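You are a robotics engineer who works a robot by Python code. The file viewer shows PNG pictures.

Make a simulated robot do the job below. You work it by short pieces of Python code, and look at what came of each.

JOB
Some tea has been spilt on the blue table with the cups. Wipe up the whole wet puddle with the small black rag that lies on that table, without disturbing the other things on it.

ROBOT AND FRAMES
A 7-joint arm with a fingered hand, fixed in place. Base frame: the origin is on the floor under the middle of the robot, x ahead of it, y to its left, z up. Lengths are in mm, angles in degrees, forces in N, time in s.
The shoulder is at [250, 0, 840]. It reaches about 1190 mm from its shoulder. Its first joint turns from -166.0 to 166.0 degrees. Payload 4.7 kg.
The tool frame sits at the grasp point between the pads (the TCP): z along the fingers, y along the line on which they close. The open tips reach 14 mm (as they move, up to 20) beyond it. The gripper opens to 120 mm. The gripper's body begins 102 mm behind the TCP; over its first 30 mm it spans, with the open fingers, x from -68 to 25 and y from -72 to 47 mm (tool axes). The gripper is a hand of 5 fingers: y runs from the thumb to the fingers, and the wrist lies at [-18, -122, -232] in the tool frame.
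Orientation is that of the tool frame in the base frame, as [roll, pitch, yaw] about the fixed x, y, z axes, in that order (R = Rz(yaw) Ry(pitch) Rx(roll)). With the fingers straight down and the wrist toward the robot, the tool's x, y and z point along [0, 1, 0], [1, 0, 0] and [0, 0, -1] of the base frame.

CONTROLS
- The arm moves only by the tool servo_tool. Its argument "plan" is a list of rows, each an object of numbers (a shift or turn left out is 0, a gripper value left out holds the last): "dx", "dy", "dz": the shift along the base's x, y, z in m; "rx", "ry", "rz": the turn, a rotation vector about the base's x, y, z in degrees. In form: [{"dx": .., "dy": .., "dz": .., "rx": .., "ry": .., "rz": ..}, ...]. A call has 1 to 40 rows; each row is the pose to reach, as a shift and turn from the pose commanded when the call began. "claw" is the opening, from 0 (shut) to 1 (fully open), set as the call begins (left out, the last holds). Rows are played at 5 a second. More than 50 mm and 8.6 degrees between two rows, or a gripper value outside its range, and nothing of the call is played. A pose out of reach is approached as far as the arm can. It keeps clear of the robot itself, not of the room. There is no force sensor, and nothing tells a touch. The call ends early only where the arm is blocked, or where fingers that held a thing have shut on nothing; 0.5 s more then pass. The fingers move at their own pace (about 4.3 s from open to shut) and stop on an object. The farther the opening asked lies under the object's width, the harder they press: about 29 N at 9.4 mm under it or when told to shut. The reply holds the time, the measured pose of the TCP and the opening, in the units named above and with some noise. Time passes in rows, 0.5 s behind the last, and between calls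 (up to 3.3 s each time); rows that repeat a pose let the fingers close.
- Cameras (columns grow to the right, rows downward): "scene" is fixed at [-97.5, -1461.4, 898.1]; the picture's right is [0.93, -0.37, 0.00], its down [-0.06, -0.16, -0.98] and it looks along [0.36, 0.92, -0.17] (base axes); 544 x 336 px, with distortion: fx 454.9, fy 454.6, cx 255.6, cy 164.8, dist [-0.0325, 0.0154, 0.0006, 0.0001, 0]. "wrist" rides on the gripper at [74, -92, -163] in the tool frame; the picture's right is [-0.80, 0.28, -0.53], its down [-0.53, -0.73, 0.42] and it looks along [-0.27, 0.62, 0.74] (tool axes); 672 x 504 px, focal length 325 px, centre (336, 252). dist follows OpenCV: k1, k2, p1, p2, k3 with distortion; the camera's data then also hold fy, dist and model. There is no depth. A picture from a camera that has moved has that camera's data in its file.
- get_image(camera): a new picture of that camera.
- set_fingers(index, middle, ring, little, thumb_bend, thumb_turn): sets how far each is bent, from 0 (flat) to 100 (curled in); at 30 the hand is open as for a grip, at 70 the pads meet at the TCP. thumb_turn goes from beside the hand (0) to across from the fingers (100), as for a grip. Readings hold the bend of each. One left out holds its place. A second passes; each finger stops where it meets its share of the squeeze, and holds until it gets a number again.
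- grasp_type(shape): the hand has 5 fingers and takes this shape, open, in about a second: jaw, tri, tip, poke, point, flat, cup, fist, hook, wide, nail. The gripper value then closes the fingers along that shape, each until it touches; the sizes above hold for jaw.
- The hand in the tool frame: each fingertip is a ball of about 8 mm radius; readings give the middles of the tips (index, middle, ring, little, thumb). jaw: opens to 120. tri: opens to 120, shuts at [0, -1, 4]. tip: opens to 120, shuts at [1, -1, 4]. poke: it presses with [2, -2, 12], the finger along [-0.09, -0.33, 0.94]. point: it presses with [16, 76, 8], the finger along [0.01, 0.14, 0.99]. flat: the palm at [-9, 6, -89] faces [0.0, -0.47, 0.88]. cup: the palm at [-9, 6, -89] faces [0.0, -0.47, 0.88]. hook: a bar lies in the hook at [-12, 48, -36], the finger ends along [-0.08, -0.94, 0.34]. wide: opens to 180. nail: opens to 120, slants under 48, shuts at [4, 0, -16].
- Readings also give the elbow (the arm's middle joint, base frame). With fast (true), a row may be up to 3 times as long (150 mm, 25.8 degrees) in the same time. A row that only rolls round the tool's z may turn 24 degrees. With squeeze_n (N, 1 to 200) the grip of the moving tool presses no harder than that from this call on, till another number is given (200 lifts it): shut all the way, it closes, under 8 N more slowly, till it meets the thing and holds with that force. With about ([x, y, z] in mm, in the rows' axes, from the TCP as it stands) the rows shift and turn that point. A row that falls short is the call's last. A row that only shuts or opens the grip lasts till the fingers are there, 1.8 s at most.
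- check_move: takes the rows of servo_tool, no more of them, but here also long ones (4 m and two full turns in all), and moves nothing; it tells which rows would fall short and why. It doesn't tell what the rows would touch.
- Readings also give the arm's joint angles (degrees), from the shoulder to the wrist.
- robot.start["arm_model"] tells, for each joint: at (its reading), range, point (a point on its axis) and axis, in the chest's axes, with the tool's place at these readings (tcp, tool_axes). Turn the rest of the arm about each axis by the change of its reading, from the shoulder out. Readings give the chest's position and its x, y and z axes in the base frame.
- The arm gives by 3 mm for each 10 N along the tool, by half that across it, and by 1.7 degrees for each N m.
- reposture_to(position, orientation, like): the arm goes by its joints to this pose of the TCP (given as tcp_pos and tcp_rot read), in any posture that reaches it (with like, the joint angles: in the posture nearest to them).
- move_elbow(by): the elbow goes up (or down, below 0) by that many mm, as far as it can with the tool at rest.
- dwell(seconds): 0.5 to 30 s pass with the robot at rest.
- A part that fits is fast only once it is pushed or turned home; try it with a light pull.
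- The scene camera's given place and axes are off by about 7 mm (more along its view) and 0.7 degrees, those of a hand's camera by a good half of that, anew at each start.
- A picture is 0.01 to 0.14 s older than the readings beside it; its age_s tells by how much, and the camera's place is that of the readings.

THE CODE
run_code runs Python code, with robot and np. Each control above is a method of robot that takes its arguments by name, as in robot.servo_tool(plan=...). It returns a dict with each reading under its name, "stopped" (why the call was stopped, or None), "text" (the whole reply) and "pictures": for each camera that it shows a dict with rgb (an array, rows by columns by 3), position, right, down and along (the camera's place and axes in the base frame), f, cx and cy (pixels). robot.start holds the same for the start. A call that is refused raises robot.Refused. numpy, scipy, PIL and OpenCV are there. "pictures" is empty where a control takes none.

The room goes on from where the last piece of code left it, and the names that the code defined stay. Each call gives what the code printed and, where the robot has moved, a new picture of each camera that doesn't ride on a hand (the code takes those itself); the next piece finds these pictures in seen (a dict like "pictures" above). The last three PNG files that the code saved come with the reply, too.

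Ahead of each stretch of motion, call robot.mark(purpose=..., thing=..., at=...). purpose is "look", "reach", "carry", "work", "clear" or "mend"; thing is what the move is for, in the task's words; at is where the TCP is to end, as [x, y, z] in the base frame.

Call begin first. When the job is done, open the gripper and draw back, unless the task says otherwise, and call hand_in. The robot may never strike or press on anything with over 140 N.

Request:
begin()

```text
The code runs in /workdir/runs/start0.
t: 0.0
tcp_pos: [113.9, -465.9, 858.5]
tcp_rot: [-180.0, 0.0, 90.0]
grip_width: 119.8
shape: jaw
bend: [30.0, 30.0, 30.0, 30.0, 30.0, 97.0]
fingertips: [[6.4, 68.4, 3.3], [-12.9, 67.9, 4.6], [-33.5, 68.8, 0.0], [-50.5, 66.7, -22.4], [0.5, -68.6, 2.7]]
joint angles: [118.1, 9.2, 11.4, 103.0, 32.9, 78.1, -131.3]
elbow: [171.7, -146.3, 1293.2]
chest position: [250.2, 0.6, 840.5]
chest axes: [[1.0, -0.0004, -0.0001], [0.0004, 1.0, 0.0001], [0.0001, -0.0001, 1.0]]
at 0 s; pictures: scene
```

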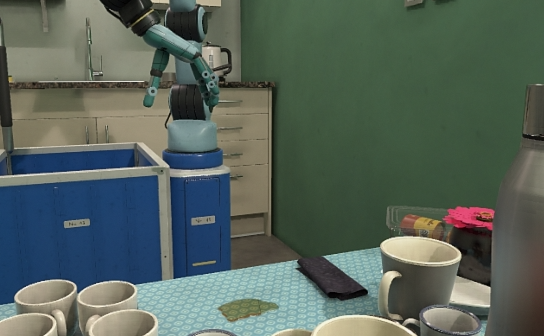

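```python
from PIL import Image
import cv2
print(robot.start.keys())
print(robot.start['arm_model'])
for c in ['scene','wrist']:
    r=robot.get_image(camera=c)
    p=r['pictures'][c]
    print({k:v for k,v in p.items() if k!='rgb'})
    im=Image.fromarray(p['rgb'])
    im.resize((im.width*(3 if c=='scene' else 2),im.height*(3 if c=='scene' else 2)),Image.LANCZOS).save(c+'.png')
    globals()['P0'+c]=p
```

```text
dict_keys(['stopped', 'text', 't', 'tcp_pos', 'tcp_rot', 'grip_width', 'shape', 'bend', 'fingertips', 'joint angles', 'elbow', 'chest position', 'chest axes', 'pictures', 'arm_model'])
{'at': [118.11, 9.16, 11.44, 103.04, 32.86, 78.09, -131.35], 'range': [[-164.0, 164.0], [-84.0, 118.0], [-26.0, 95.0], [2.0, 147.0], [-164.0, 164.0], [-115.0, 115.0], [-172.0, 172.0]], 'point': [[0.0, 0.1, -159.9], [0.0, 0.1, 0.1], [-18.3, -34.1, 240.8], [-77.5, -144.8, 454.1], [-142.9, -267.2, 412.8], [-258.3, -483.2, 250.0], [-216.1, -483.2, 194.1]], 'axis': [[0.0001, -0.0001, -1.0], [0.882, -0.4712, 0.0001], [0.882, -0.4712, 0.0001], [0.882, -0.4712, 0.0001], [-0.3923, -0.7345, -0.5537], [0.5993, -0.6608, 0.4519], [0.6018, -0.0003, -0.7986]], 'slides': [False, False, False, False, False, False, False], 'tcp': [-135.8, -465.4, 17.7], 'tool_axes': [[0.0004, 1.0, -0.0001], [1.0, -0.0004, 0.0], [0.0, -0.0001, -1.0]]}
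{'position': array([  -97.5, -1461.4,   898.1]), 'right': array([ 0.9306, -0.3661,  0.    ]), 'down': array([-0.064 , -0.1626, -0.9846]), 'along': array([ 0.3605,  0.9163, -0.1747]), 'f': 454.9, 'cx': 255.6, 'cy': 164.8, 'fy': 454.6, 'dist': array([-0.0325,  0.0154,  0.0006,  0.0001,  0.    ]), 'model': 'radial', 'age_s': 0.017}
{'position': array([  22.6, -390.7, 1021.4]), 'right': array([ 0.2787, -0.8031,  0.5267]), 'down': array([-0.7325, -0.5325, -0.4242]), 'along': array([ 0.621 , -0.2676, -0.7366]), 'f': 324.6, 'cx': 336.0, 'cy': 252.0, 'age_s': 0.034}
at 0 s; pictures: scene.png, wrist.png
```

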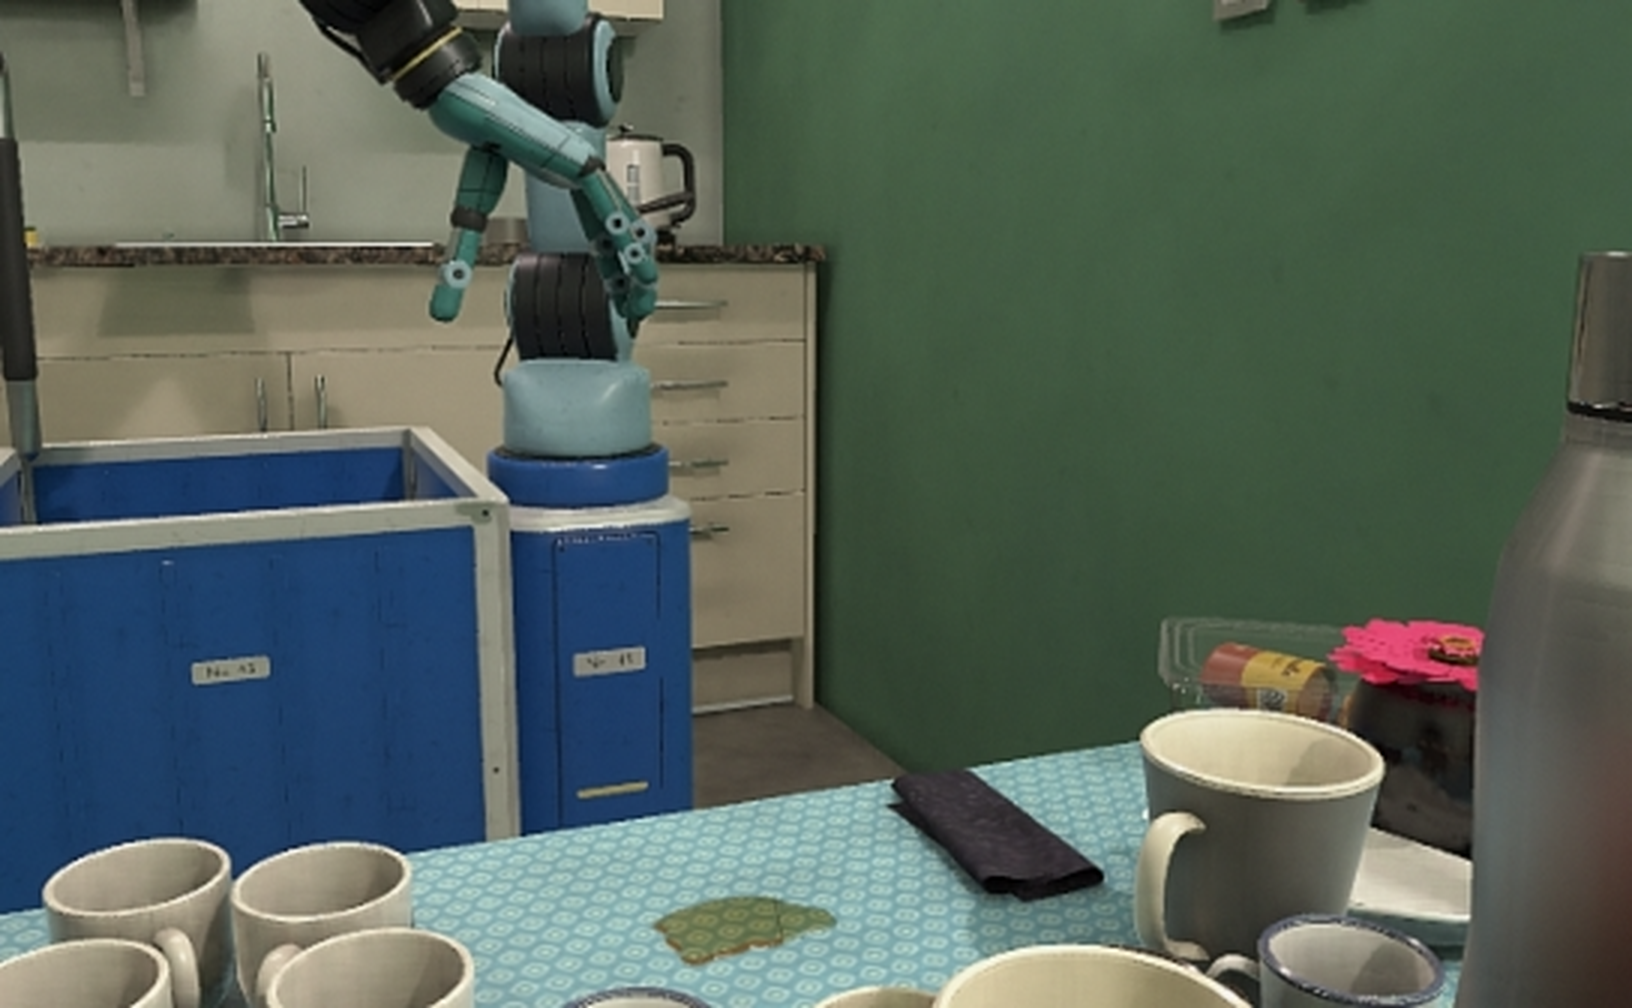

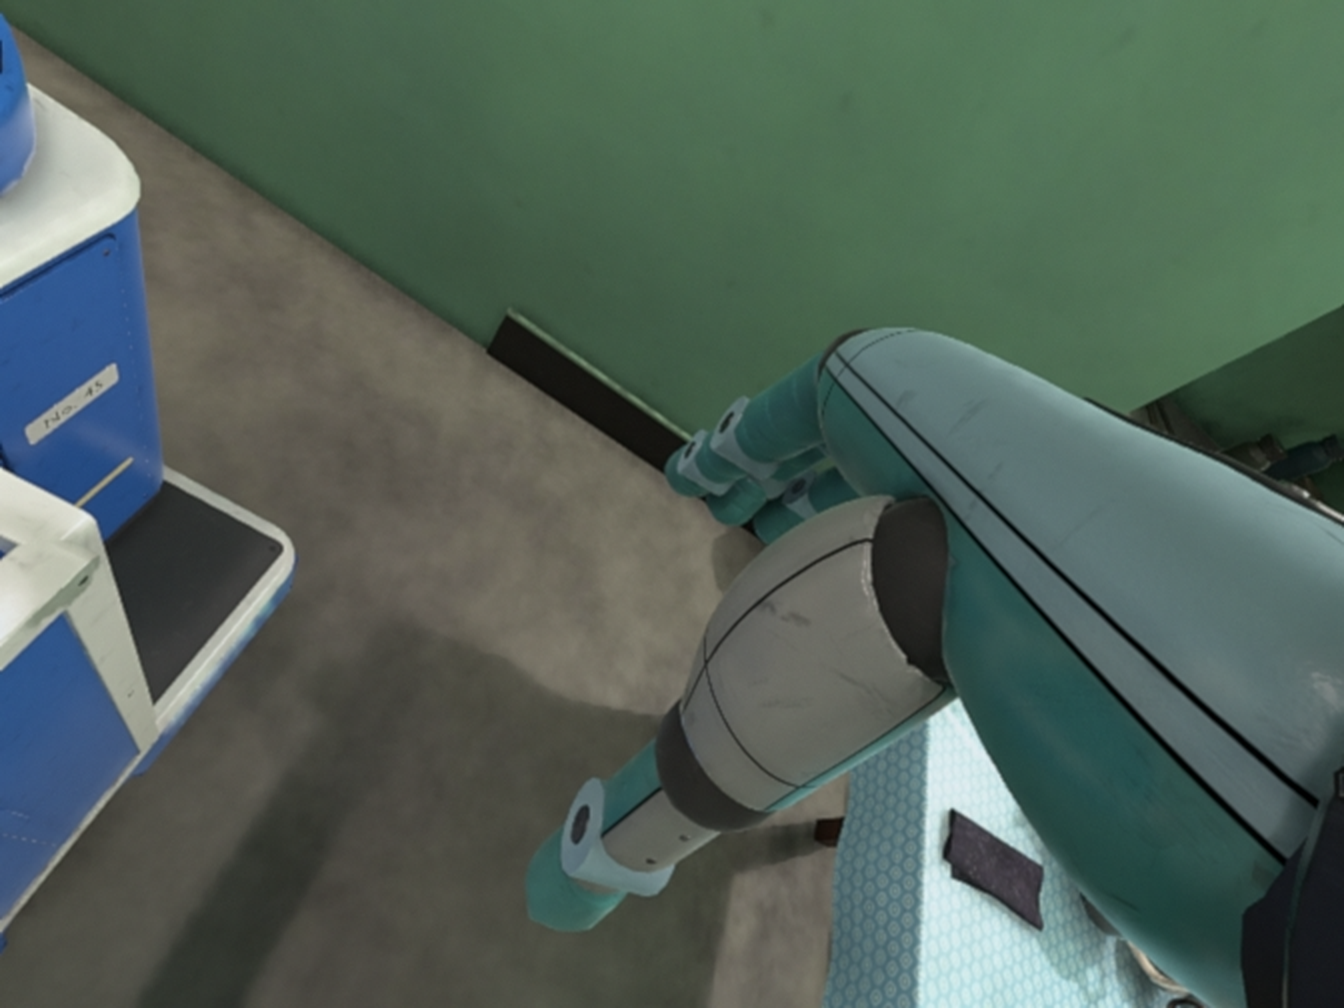

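```python
def crop(p,x0,y0,x1,y1,s,name,gamma=1.0,grid=10):
    a=p['rgb'][y0:y1,x0:x1].astype(float)/255
    a=(a**gamma*255).astype(np.uint8)
    a=cv2.resize(a,None,fx=s,fy=s,interpolation=cv2.INTER_CUBIC)
    if grid:
        for x in range((x0//grid+1)*grid,x1,grid):
            X=int((x-x0+0.5)*s); cv2.line(a,(X,0),(X,8),(255,0,0),1); cv2.putText(a,str(x),(X-12,20),0,0.4,(255,0,0),1)
        for y in range((y0//grid+1)*grid,y1,grid):
            Y=int((y-y0+0.5)*s); cv2.line(a,(0,Y),(8,Y),(255,0,0),1); cv2.putText(a,str(y),(10,Y+4),0,0.4,(255,0,0),1)
    Image.fromarray(a).save(name)
def ray(p,u,v):
    if 'dist' in p:
        K=np.array([[p['f'],0,p['cx']],[0,p.get('fy',p['f']),p['cy']],[0,0,1]])
        x,y=cv2.undistortPoints(np.array([[[u,v]]],float),K,np.array(p['dist']))[0,0]
    else: x,y=(u-p['cx'])/p['f'],(v-p['cy'])/p['f']
    d=p['right']*x+p['down']*y+p['along']
    return np.array(p['position'],float),d/np.linalg.norm(d)
def onz(p,u,v,z):
    o,d=ray(p,u,v); return o+d*(z-o[2])/d[2]
def tri(*obs):
    A=np.zeros((3,3));b=np.zeros(3);R=[]
    for p,u,v in obs:
        o,d=ray(p,u,v);M=np.eye(3)-np.outer(d,d);A+=M;b+=M@o;R.append((o,M))
    X=np.linalg.solve(A,b)
    return X,[round(float(np.linalg.norm(M@(X-o))),1) for o,M in R]
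def proj(p,X):
    X=np.atleast_2d(X)-p['position']
    c=np.stack([X@p['right'],X@p['down'],X@p['along']],1)
    K=np.array([[p['f'],0,p['cx']],[0,p.get('fy',p['f']),p['cy']],[0,0,1]])
    uv,_=cv2.projectPoints(c,np.zeros(3),np.zeros(3),K,np.array(p.get('dist',np.zeros(5)),float))
    return uv[:,0]
np.set_printoptions(suppress=True,precision=1)
crop(P0scene,280,240,390,310,12,'a.png',0.6)
crop(P0wrist,440,380,560,490,9,'b.png',0.6)
```

```text
at 0 s; pictures: a.png, b.png
```

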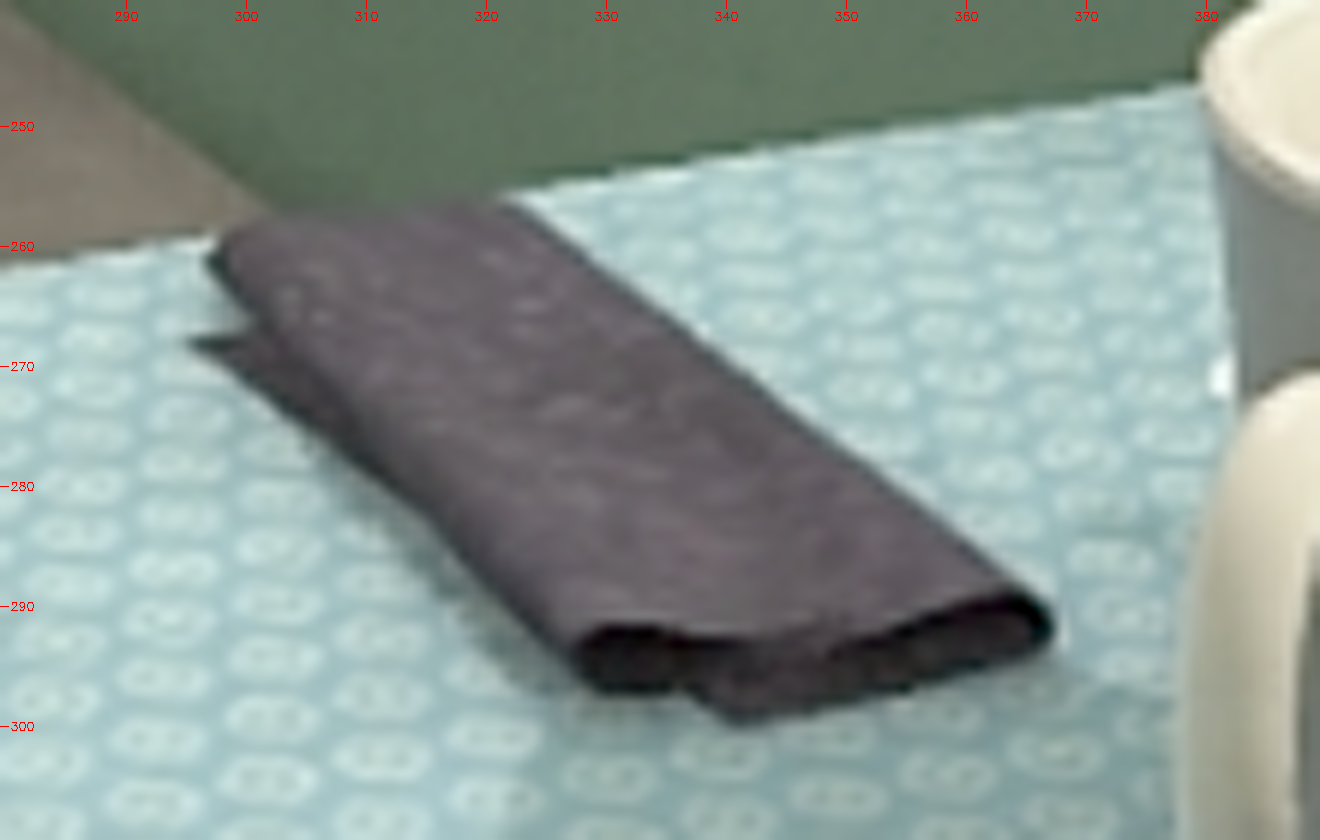

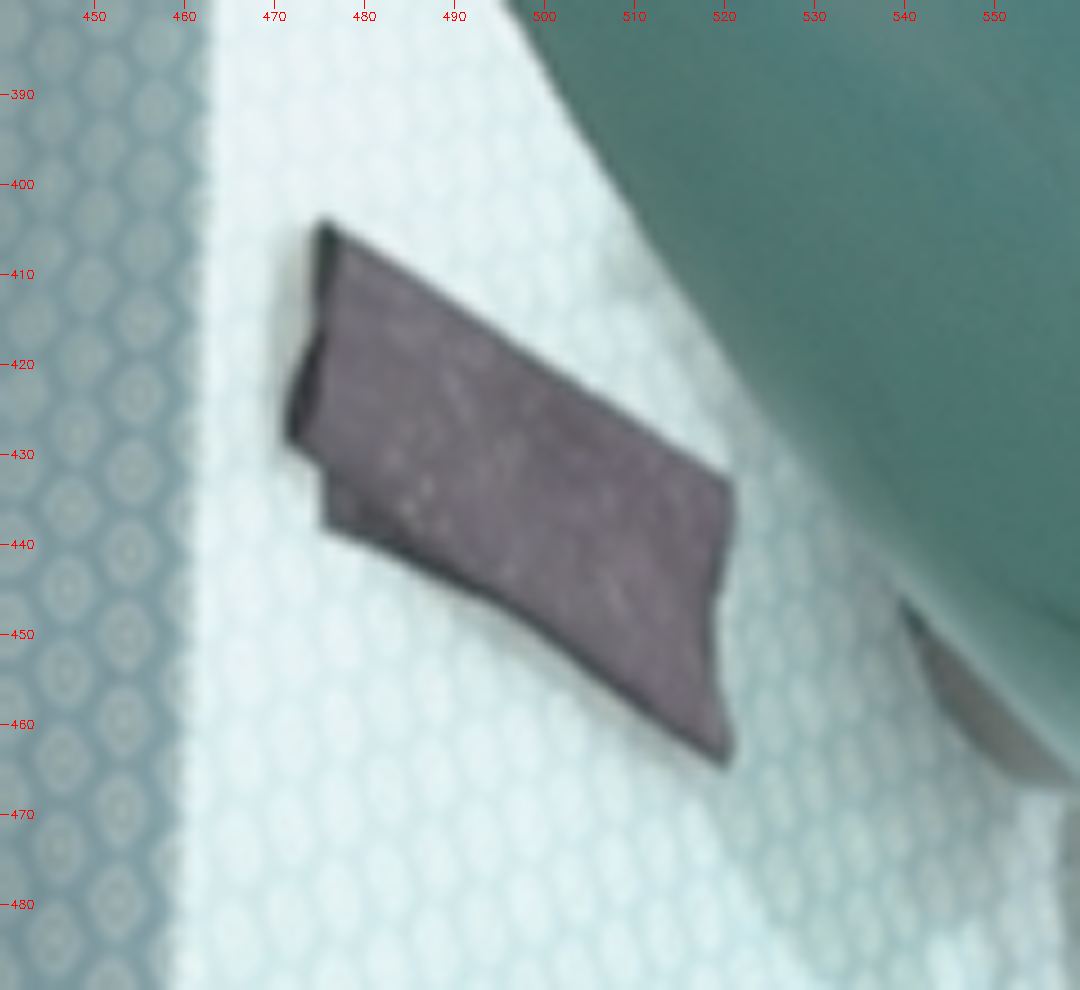

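```python
S=P0scene;W=P0wrist
for n,a,b in [('flap corner',(295,268),(475.5,438)),('far right',(322,256.5),(476.5,404)),('near right',(364,288.5),(521,433.5)),('near left',(329,292),(520.5,464.5)),('far left',(297,261),(471.5,428))]:
    print(n,tri((S,*a),(W,*b)))
for z in [600,610,620]:
    print(z,[onz(S,u/3,v/3,z) for u,v in [(655,930),(700,900),(750,896),(835,917),(780,945),(695,965)]])
    print('edge',onz(S,140,283,z),onz(S,378,247,z),onz(W,463,380,z),onz(W,458.5,489,z))
```

```text
flap corner (array([ 194.5, -877.9,  622.8]), [1.9, 1.9])
far right (array([ 245.2, -870.2,  630.8]), [2.2, 2.2])
near right (array([ 240.9, -989. ,  629.5]), [2.6, 2.6])
near left (array([ 190.6, -981.9,  629.9]), [3.6, 3.6])
far left (array([ 204.7, -863.6,  626.9]), [2.2, 2.2])
600 [array([  62.8, -917.4,  600. ]), array([  90.8, -897.4,  600. ]), array([ 114. , -902.2,  600. ]), array([ 142.7, -935.7,  600. ]), array([ 109.8, -950.3,  600. ]), array([  69.7, -952.9,  600. ])]
edge [ -24.  -793.3  600. ] [ 408.9 -796.3  600. ] [ 289.  -868.9  600. ] [ 117.7 -867.7  600. ]
610 [array([  57.4, -935.7,  610. ]), array([  84.5, -916.3,  610. ]), array([ 106.9, -920.9,  610. ]), array([ 134.7, -953.3,  610. ]), array([ 102.8, -967.4,  610. ]), array([  64.1, -970. ,  610. ])]
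edge [ -26.5 -815.7  610. ] [ 391.9 -818.6  610. ] [ 282.7 -857.5  610. ] [ 115.5 -856.4  610. ]
620 [array([  52. , -953.9,  620. ]), array([  78.2, -935.3,  620. ]), array([  99.8, -939.7,  620. ]), array([ 126.6, -971. ,  620. ]), array([  95.9, -984.6,  620. ]), array([  58.5, -987. ,  620. ])]
edge [ -28.9 -838.1  620. ] [ 374.9 -840.9  620. ] [ 276.4 -846.2  620. ] [ 113.2 -845.1  620. ]
at 0 s; pictures: none, as the robot has not moved
```

```python
from scipy.spatial.transform import Rotation as Rot, Slerp
def Rof(rpy): return Rot.from_euler('xyz',rpy,degrees=True)
R0=Rof(robot.start['tcp_rot']).as_matrix(); T0=np.array(robot.start['tcp_pos'])
camT={k:R0.T@W[k] for k in ['right','down','along']}; camT['position']=R0.T@(W['position']-T0)
def campose(T,rpy):
    R=Rof(rpy).as_matrix()
    p={k:R@camT[k] for k in ['right','down','along']};p['position']=np.array(T)+R@camT['position'];p.update(f=W['f'],cx=W['cx'],cy=W['cy']);return p
rag=np.array([[195,-868,628],[245,-868,628],[243,-989,628],[191,-984,628]])
pud=np.array([onz(S,u/3,v/3,622) for u,v in [(655,930),(700,900),(750,896),(835,917),(780,945),(695,965)]])
ims=[]
for T in [(180,-720,800),(200,-800,770),(230,-890,720),(230,-925,680)]:
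    p=campose(T,(180,0,0));a=W['rgb'].copy()
    for P,c in [(rag,(255,0,0)),(pud,(255,255,0)),(np.array([[-79,-1004,690],[-79,-1004,622]]),(255,255,255)),(np.array([[240,-1070,720],[240,-1070,622]]),(255,0,255))]:
        cv2.polylines(a,[proj(p,P).astype(np.int32)],True,c,2)
    ims.append(a)
Image.fromarray(np.vstack([np.hstack(ims[:2]),np.hstack(ims[2:])])).save('a.png')
print(onz(S,415,320,622), onz(S,420,251,715))
def row(d,r): return dict(dx=d[0]/1000,dy=d[1]/1000,dz=d[2]/1000,rx=r[0],ry=r[1],rz=r[2])
print(robot.check_move(plan=[row(np.array(T)-T0,(0,0,-90)) for T in [(200,-800,770),(230,-925,680),(230,-925,635),(70,-965,635)]])['text'])
```

```text
[  261.4 -1067.7   622. ] [  249.4 -1081.    715. ]
every row is in reach
fingertips at the last pose, as now bent (base frame): [[77.0, -1033.0, 630.0], [57.0, -1033.0, 629.0], [37.0, -1034.0, 634.0], [19.0, -1032.0, 656.0], [70.0, -896.0, 631.0]]
at 0 s; pictures: scene, a.png
```

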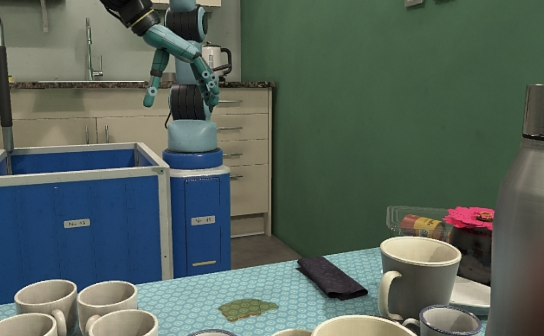

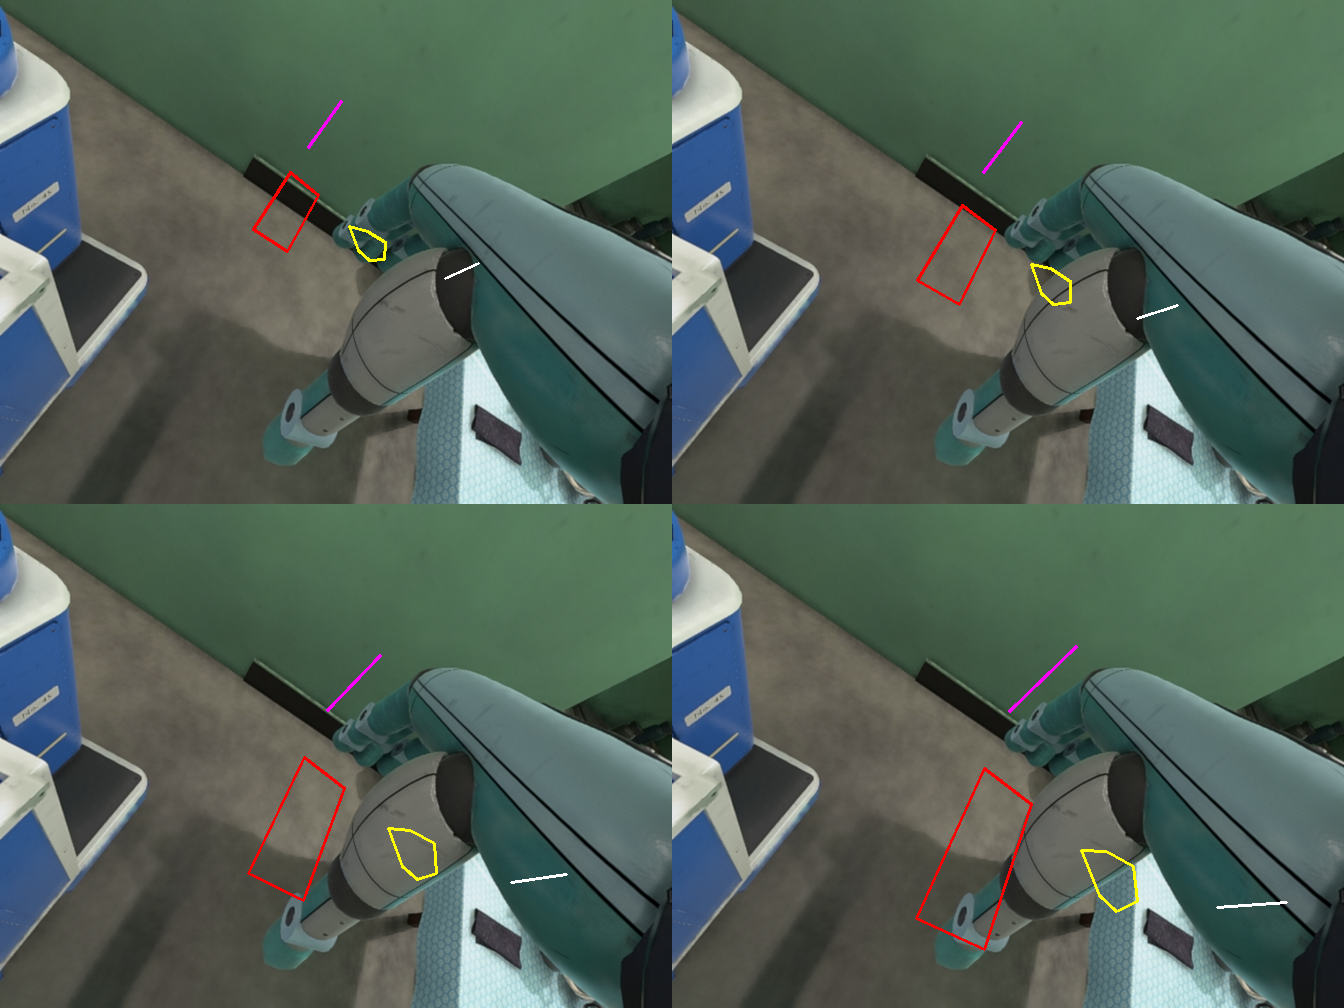

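```python
cmdT=T0.copy(); cmdR=Rof(robot.start['tcp_rot'])
def play(poses,**kw):
    global cmdT,cmdR,last
    plan=[row(np.array(T,float)-cmdT,(R*cmdR.inv()).as_rotvec(degrees=True)) for T,R in poses]
    last=robot.servo_tool(plan=plan,**kw)
    cmdT=np.array(poses[-1][0],float);cmdR=poses[-1][1]
    print(last['text'])
    return last
def line(T,rpy,n,ease=True,T1=None,R1=None):
    T1=cmdT if T1 is None else np.array(T1,float); R1=cmdR if R1 is None else R1
    R=Rof(rpy); sl=Slerp([0,1],Rot.concatenate([R1,R]))
    out=[]
    for i in range(1,n+1):
        s=i/n
        if ease: s=0.5*s+0.5*(3*s*s-2*s**3)
        out.append((T1+(np.array(T)-T1)*s,sl(min(s,1))))
    return out
def snap(cam='wrist',name=None,s=2,gamma=1):
    p=robot.get_image(camera=cam)['pictures'][cam]
    crop(p,0,0,p['rgb'].shape[1],p['rgb'].shape[0],s,name or cam+'.png',gamma,50)
    return p
robot.mark(purpose='reach',thing='small black rag',at=[135,-770,780])
play(line((135,-770,780),(180,0,0),14),claw=0.65)
W1=snap()
```

```text
t: 3.5
tcp_pos: [135.8, -769.7, 780.6]
tcp_rot: [179.9, -0.2, 0.2]
grip_width: 78.9
shape: jaw
bend: [44.0, 44.0, 44.0, 44.0, 43.0, 99.0]
fingertips: [[6.7, 48.4, 4.4], [-12.2, 46.5, 3.6], [-33.6, 47.8, -0.1], [-51.4, 50.1, -15.6], [0.0, -47.9, 3.3]]
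joint angles: [101.6, 27.5, 7.1, 91.5, 23.0, 18.9, -31.3]
elbow: [192.7, -278.7, 1232.9]
joints allow a turn about the tool's z of: [0.0, -130.0]
chest position: [250.2, 0.6, 840.5]
chest axes: [[1.0, 0.0, -0.0001], [0.0, 1.0, 0.0002], [0.0001, -0.0002, 1.0]]
at 3 s; pictures: scene, wrist.png
```

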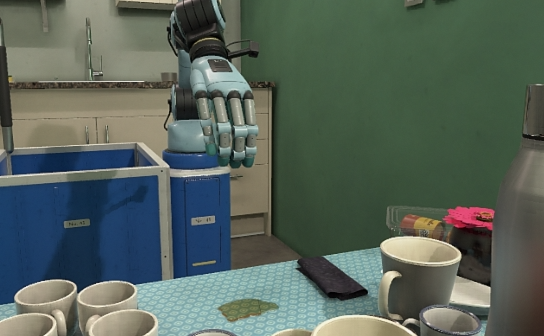

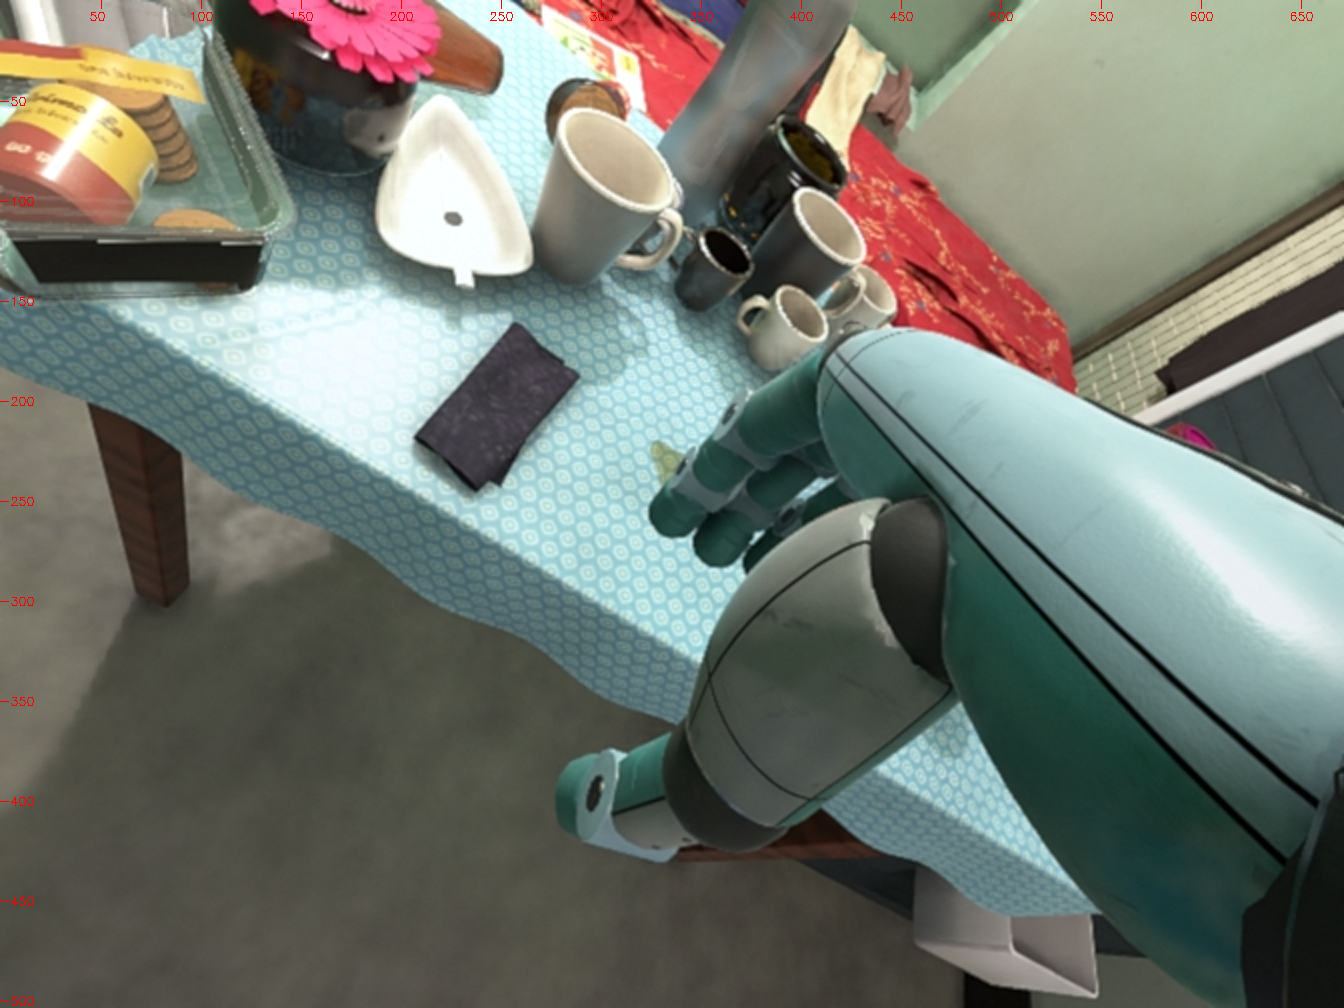

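```python
crop(W1,195,145,355,265,8,'a.png',0.6)
def top(p,z,name,x0=-120,x1=380,y0=-1180,y1=-820,s=2.5,gamma=1):
    xs=np.arange(x0,x1,1/s);ys=np.arange(y1,y0,-1/s)
    X,Y=np.meshgrid(xs,ys);P=np.stack([X.ravel(),Y.ravel(),np.full(X.size,z)],1)
    Q=P-p['position'];c=np.stack([Q@p['right'],Q@p['down'],Q@p['along']],1)
    x=c[:,0]/c[:,2];y=c[:,1]/c[:,2]
    if 'dist' in p:
        k1,k2,p1,p2,_=p['dist'];r2=x*x+y*y;k=1+k1*r2+k2*r2*r2
        x,y=x*k+2*p1*x*y+p2*(r2+2*x*x),y*k+p1*(r2+2*y*y)+2*p2*x*y
    u=(x*p['f']+p['cx']).reshape(X.shape).astype(np.float32);v=(y*p.get('fy',p['f'])+p['cy']).reshape(X.shape).astype(np.float32)
    a=cv2.remap(p['rgb'],u,v,cv2.INTER_CUBIC)
    a=((a/255.)**gamma*255).astype(np.uint8)
    if name is None: return a
    for x in range((x0//50+1)*50,x1,50):
        cv2.line(a,(int((x-x0)*s),0),(int((x-x0)*s),a.shape[0]),(255,0,0),1);cv2.putText(a,str(x),(int((x-x0)*s)+2,12),0,0.45,(255,0,0),1)
    for y in range((y0//50+1)*50,y1,50):
        cv2.line(a,(0,int((y1-y)*s)),(a.shape[1],int((y1-y)*s)),(255,0,0),1);cv2.putText(a,str(y),(2,int((y1-y)*s)-2),0,0.45,(255,0,0),1)
    Image.fromarray(a).save(name)
top(W1,622,'b.png');top(S,622,'c.png')
```

```text
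at 3 s; pictures: a.png, b.png, c.png
```

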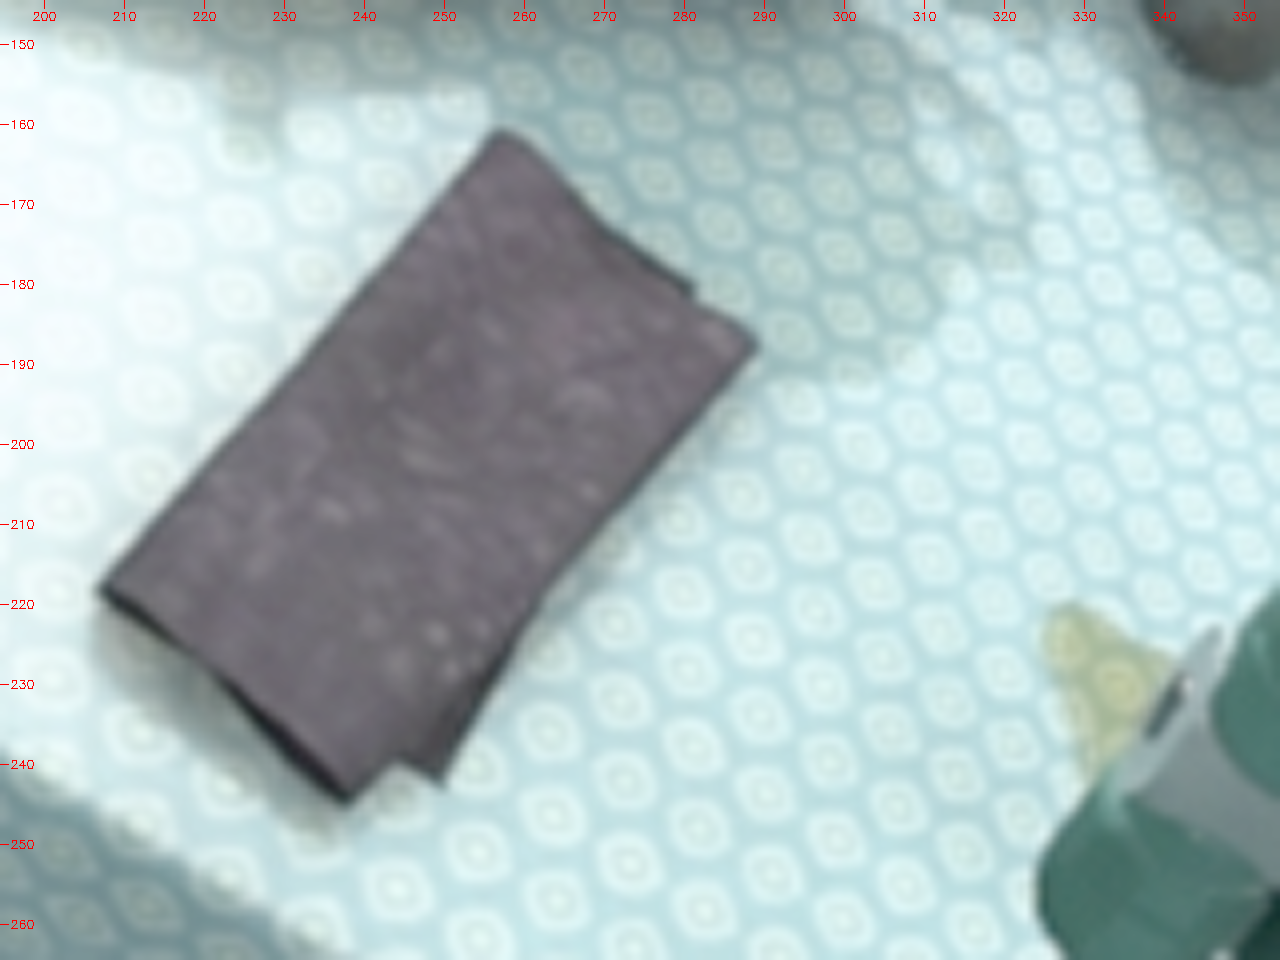

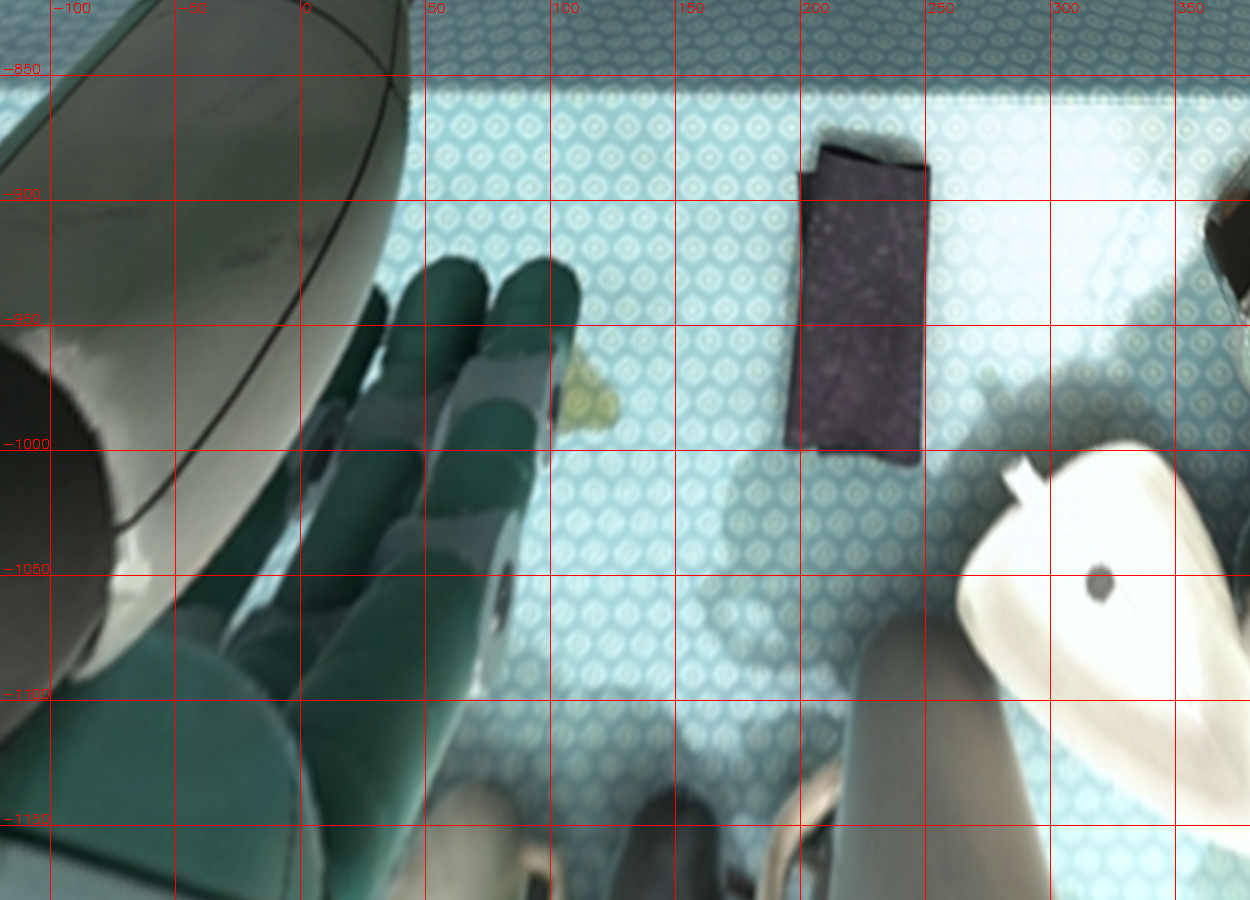

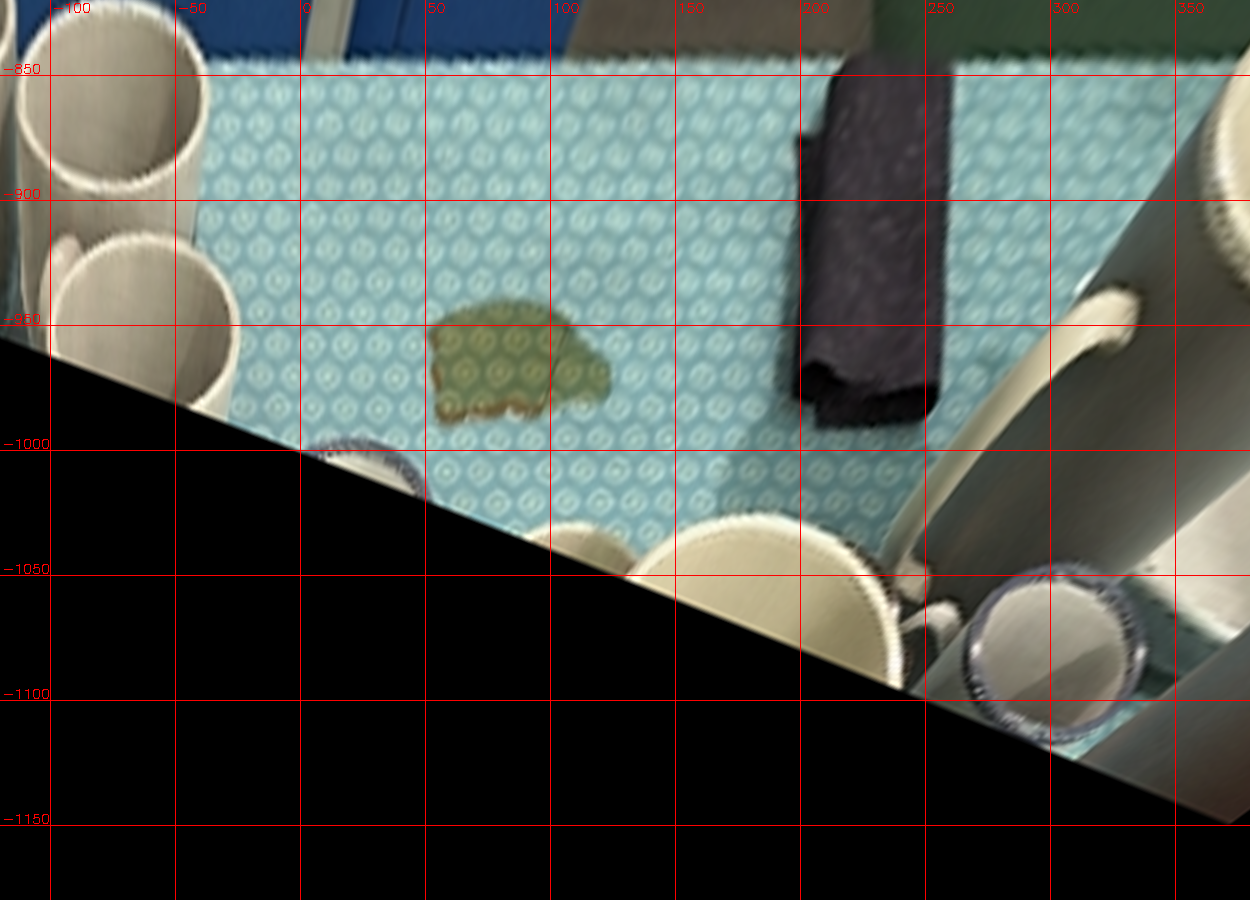

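```python
robot.mark(purpose='reach',thing='small black rag',at=[231,-932,690])
play(line((231,-932,690),(180,0,0),8),claw=0.44)
W2=snap()
S2=robot.get_image(camera='scene')['pictures']['scene']
```

```text
t: 5.6
tcp_pos: [232.1, -931.3, 687.3]
tcp_rot: [-179.8, 0.0, -0.1]
grip_width: 52.6
shape: jaw
bend: [52.0, 53.0, 52.0, 52.0, 53.0, 100.0]
fingertips: [[7.0, 35.4, 4.4], [-12.9, 33.8, 3.8], [-32.8, 35.8, 0.3], [-50.7, 37.4, -13.9], [-0.1, -36.2, 4.3]]
joint angles: [92.5, 51.8, 2.3, 65.7, 3.7, 23.4, -5.2]
elbow: [233.6, -413.6, 1098.9]
joints allow a turn about the tool's z of: [0.0, 0.0]
chest position: [250.3, 0.6, 840.5]
chest axes: [[1.0, 0.0, -0.0001], [0.0, 1.0, 0.0002], [0.0001, -0.0002, 1.0]]
at 6 s; pictures: scene, wrist.png
```

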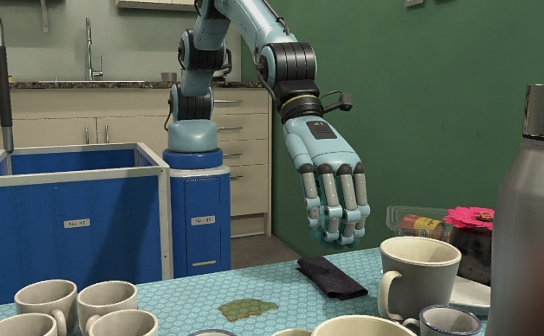

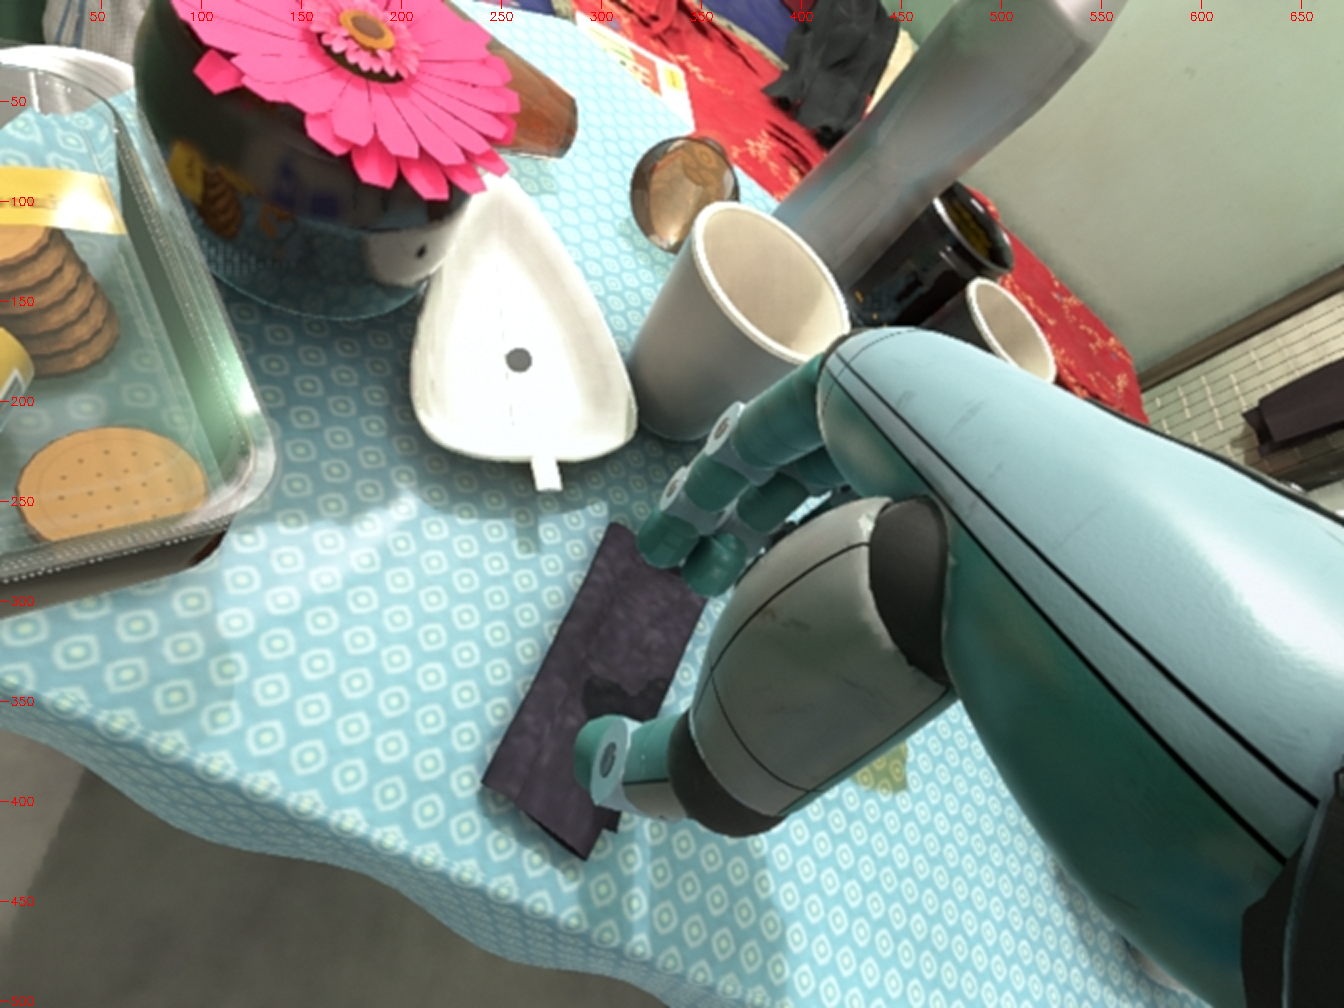

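```python
for i in range(3):
    r=robot.get_image(camera='wrist');print(r.get('tcp_pos'),r.get('tcp_rot'),r['pictures']['wrist']['position'],r['pictures']['wrist']['along']*1000)
print(W2['position'],W2['along']*1000,W1['position'],W1['along']*1000)
W2=r['pictures']['wrist']
crop(W2,220,240,380,450,5,'a.png',0.6)
top(W2,622,'b.png')
for n,a,b in [('flap',(249.7,242.5),(308,415.5)),('c1',(237.5,245),(292,430)),('c2',(206.7,218.3),(240.5,391)),('dot',(226.3,108.8),(259,179.6))]:
    print(n,tri((W1,*a),(W2,*b)))
```

```text
None None [ 306.3 -840.8  850.6] [-267.7 -617.8 -739.3]
None None [ 306.3 -840.8  850.6] [-267.7 -617.8 -739.3]
None None [ 306.3 -840.8  850.6] [-267.7 -617.8 -739.3]
[ 306.3 -840.8  850.6] [-267.7 -617.8 -739.3] [ 210.4 -678.2  942.5] [-259.9 -623.3 -737.5]
flap (array([ 198.6, -892.4,  618.3]), [0.6, 0.6])
c1 (array([ 208.3, -879.1,  621.4]), [0.8, 0.8])
c2 (array([ 251.5, -887.8,  620.6]), [0.4, 0.4])
dot (array([  318.6, -1050.2,   625.1]), [0.4, 0.4])
at 6 s; pictures: a.png, b.png
```

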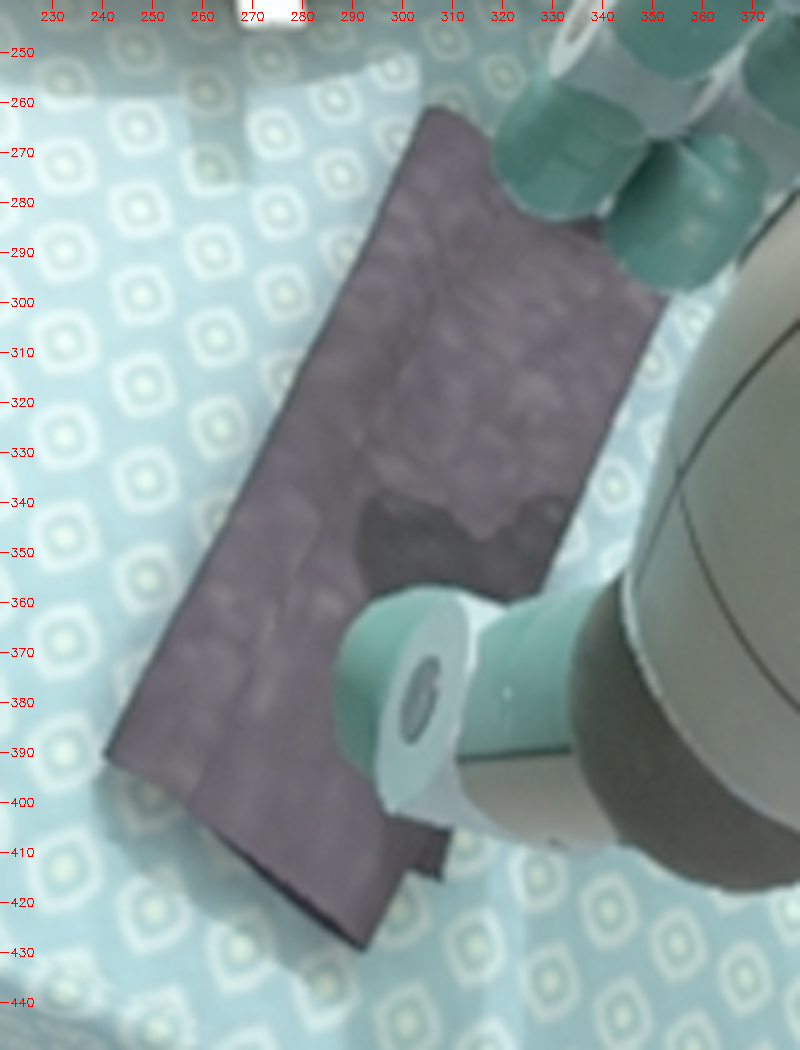

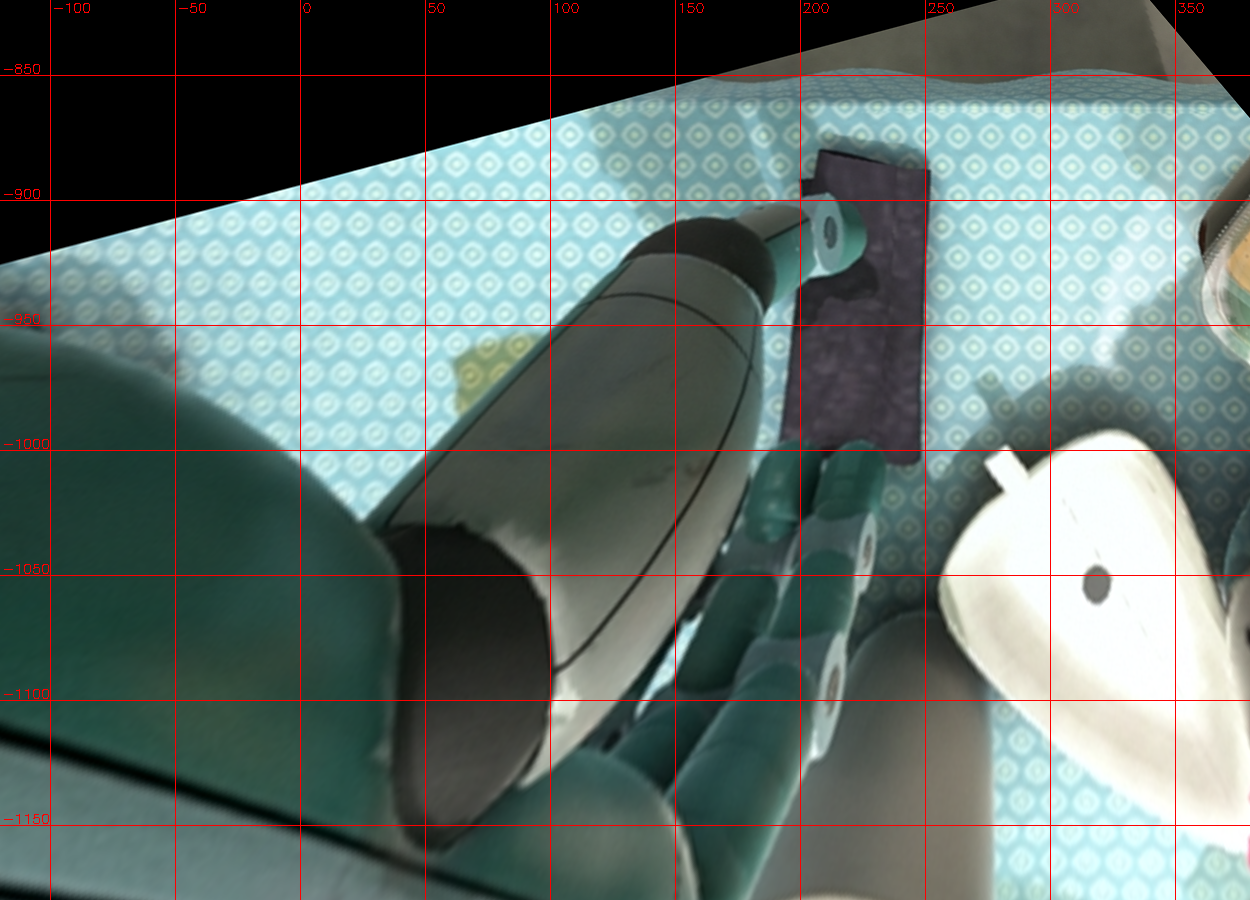

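```python
from scipy import ndimage as ndi
from scipy.optimize import least_squares
X0,X1,Y0,Y1,SC=-120,380,-1180,-820,4
def dots(p,z,seed,thr=0.6):
    a=top(p,z,None,X0,X1,Y0,Y1,SC)
    g=a[...,0].astype(np.float32)
    g=ndi.gaussian_filter(g,1.5)
    cx,cy=int((seed[0]-X0)*SC),int((Y1-seed[1])*SC);h=24
    # centre the template by point symmetry
    best=None
    for dx in range(-10,11):
        for dy in range(-10,11):
            t=g[cy+dy-h:cy+dy+h+1,cx+dx-h:cx+dx+h+1];c=np.corrcoef(t.ravel(),t[::-1,::-1].ravel())[0,1]
            if best is None or c>best[0]: best=(c,t)
    t=(best[1]+best[1][::-1,::-1])/2
    m=cv2.matchTemplate(g,t,cv2.TM_CCOEFF_NORMED)
    pk=(m==ndi.maximum_filter(m,35))&(m>thr)
    yy,xx=np.nonzero(pk)
    P=np.stack([(xx+h)/SC+X0,Y1-(yy+h)/SC,np.full(len(xx),z)],1)
    for x,y in zip(xx,yy): cv2.circle(a,(int(x+h),int(y+h)),4,(255,0,0),-1)
    return P,cv2.resize(a,None,fx=0.625,fy=0.625,interpolation=cv2.INTER_AREA)
D1,a1=dots(W1,622,(-120+618/2.5,-820-279/2.5),0.7)
D2,a2=dots(W2,622,(-120+456/2.5,-820-225/2.5),0.7)
DS,a3=dots(S,622,(-120+672/2.5,-820-345/2.5),0.7)
Image.fromarray(a1).save('a.png');Image.fromarray(a2).save('b.png');Image.fromarray(a3).save('c.png')
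print(len(D1),len(D2),len(DS))
```

```text
281 264 290
at 6 s; pictures: a.png, b.png, c.png
```

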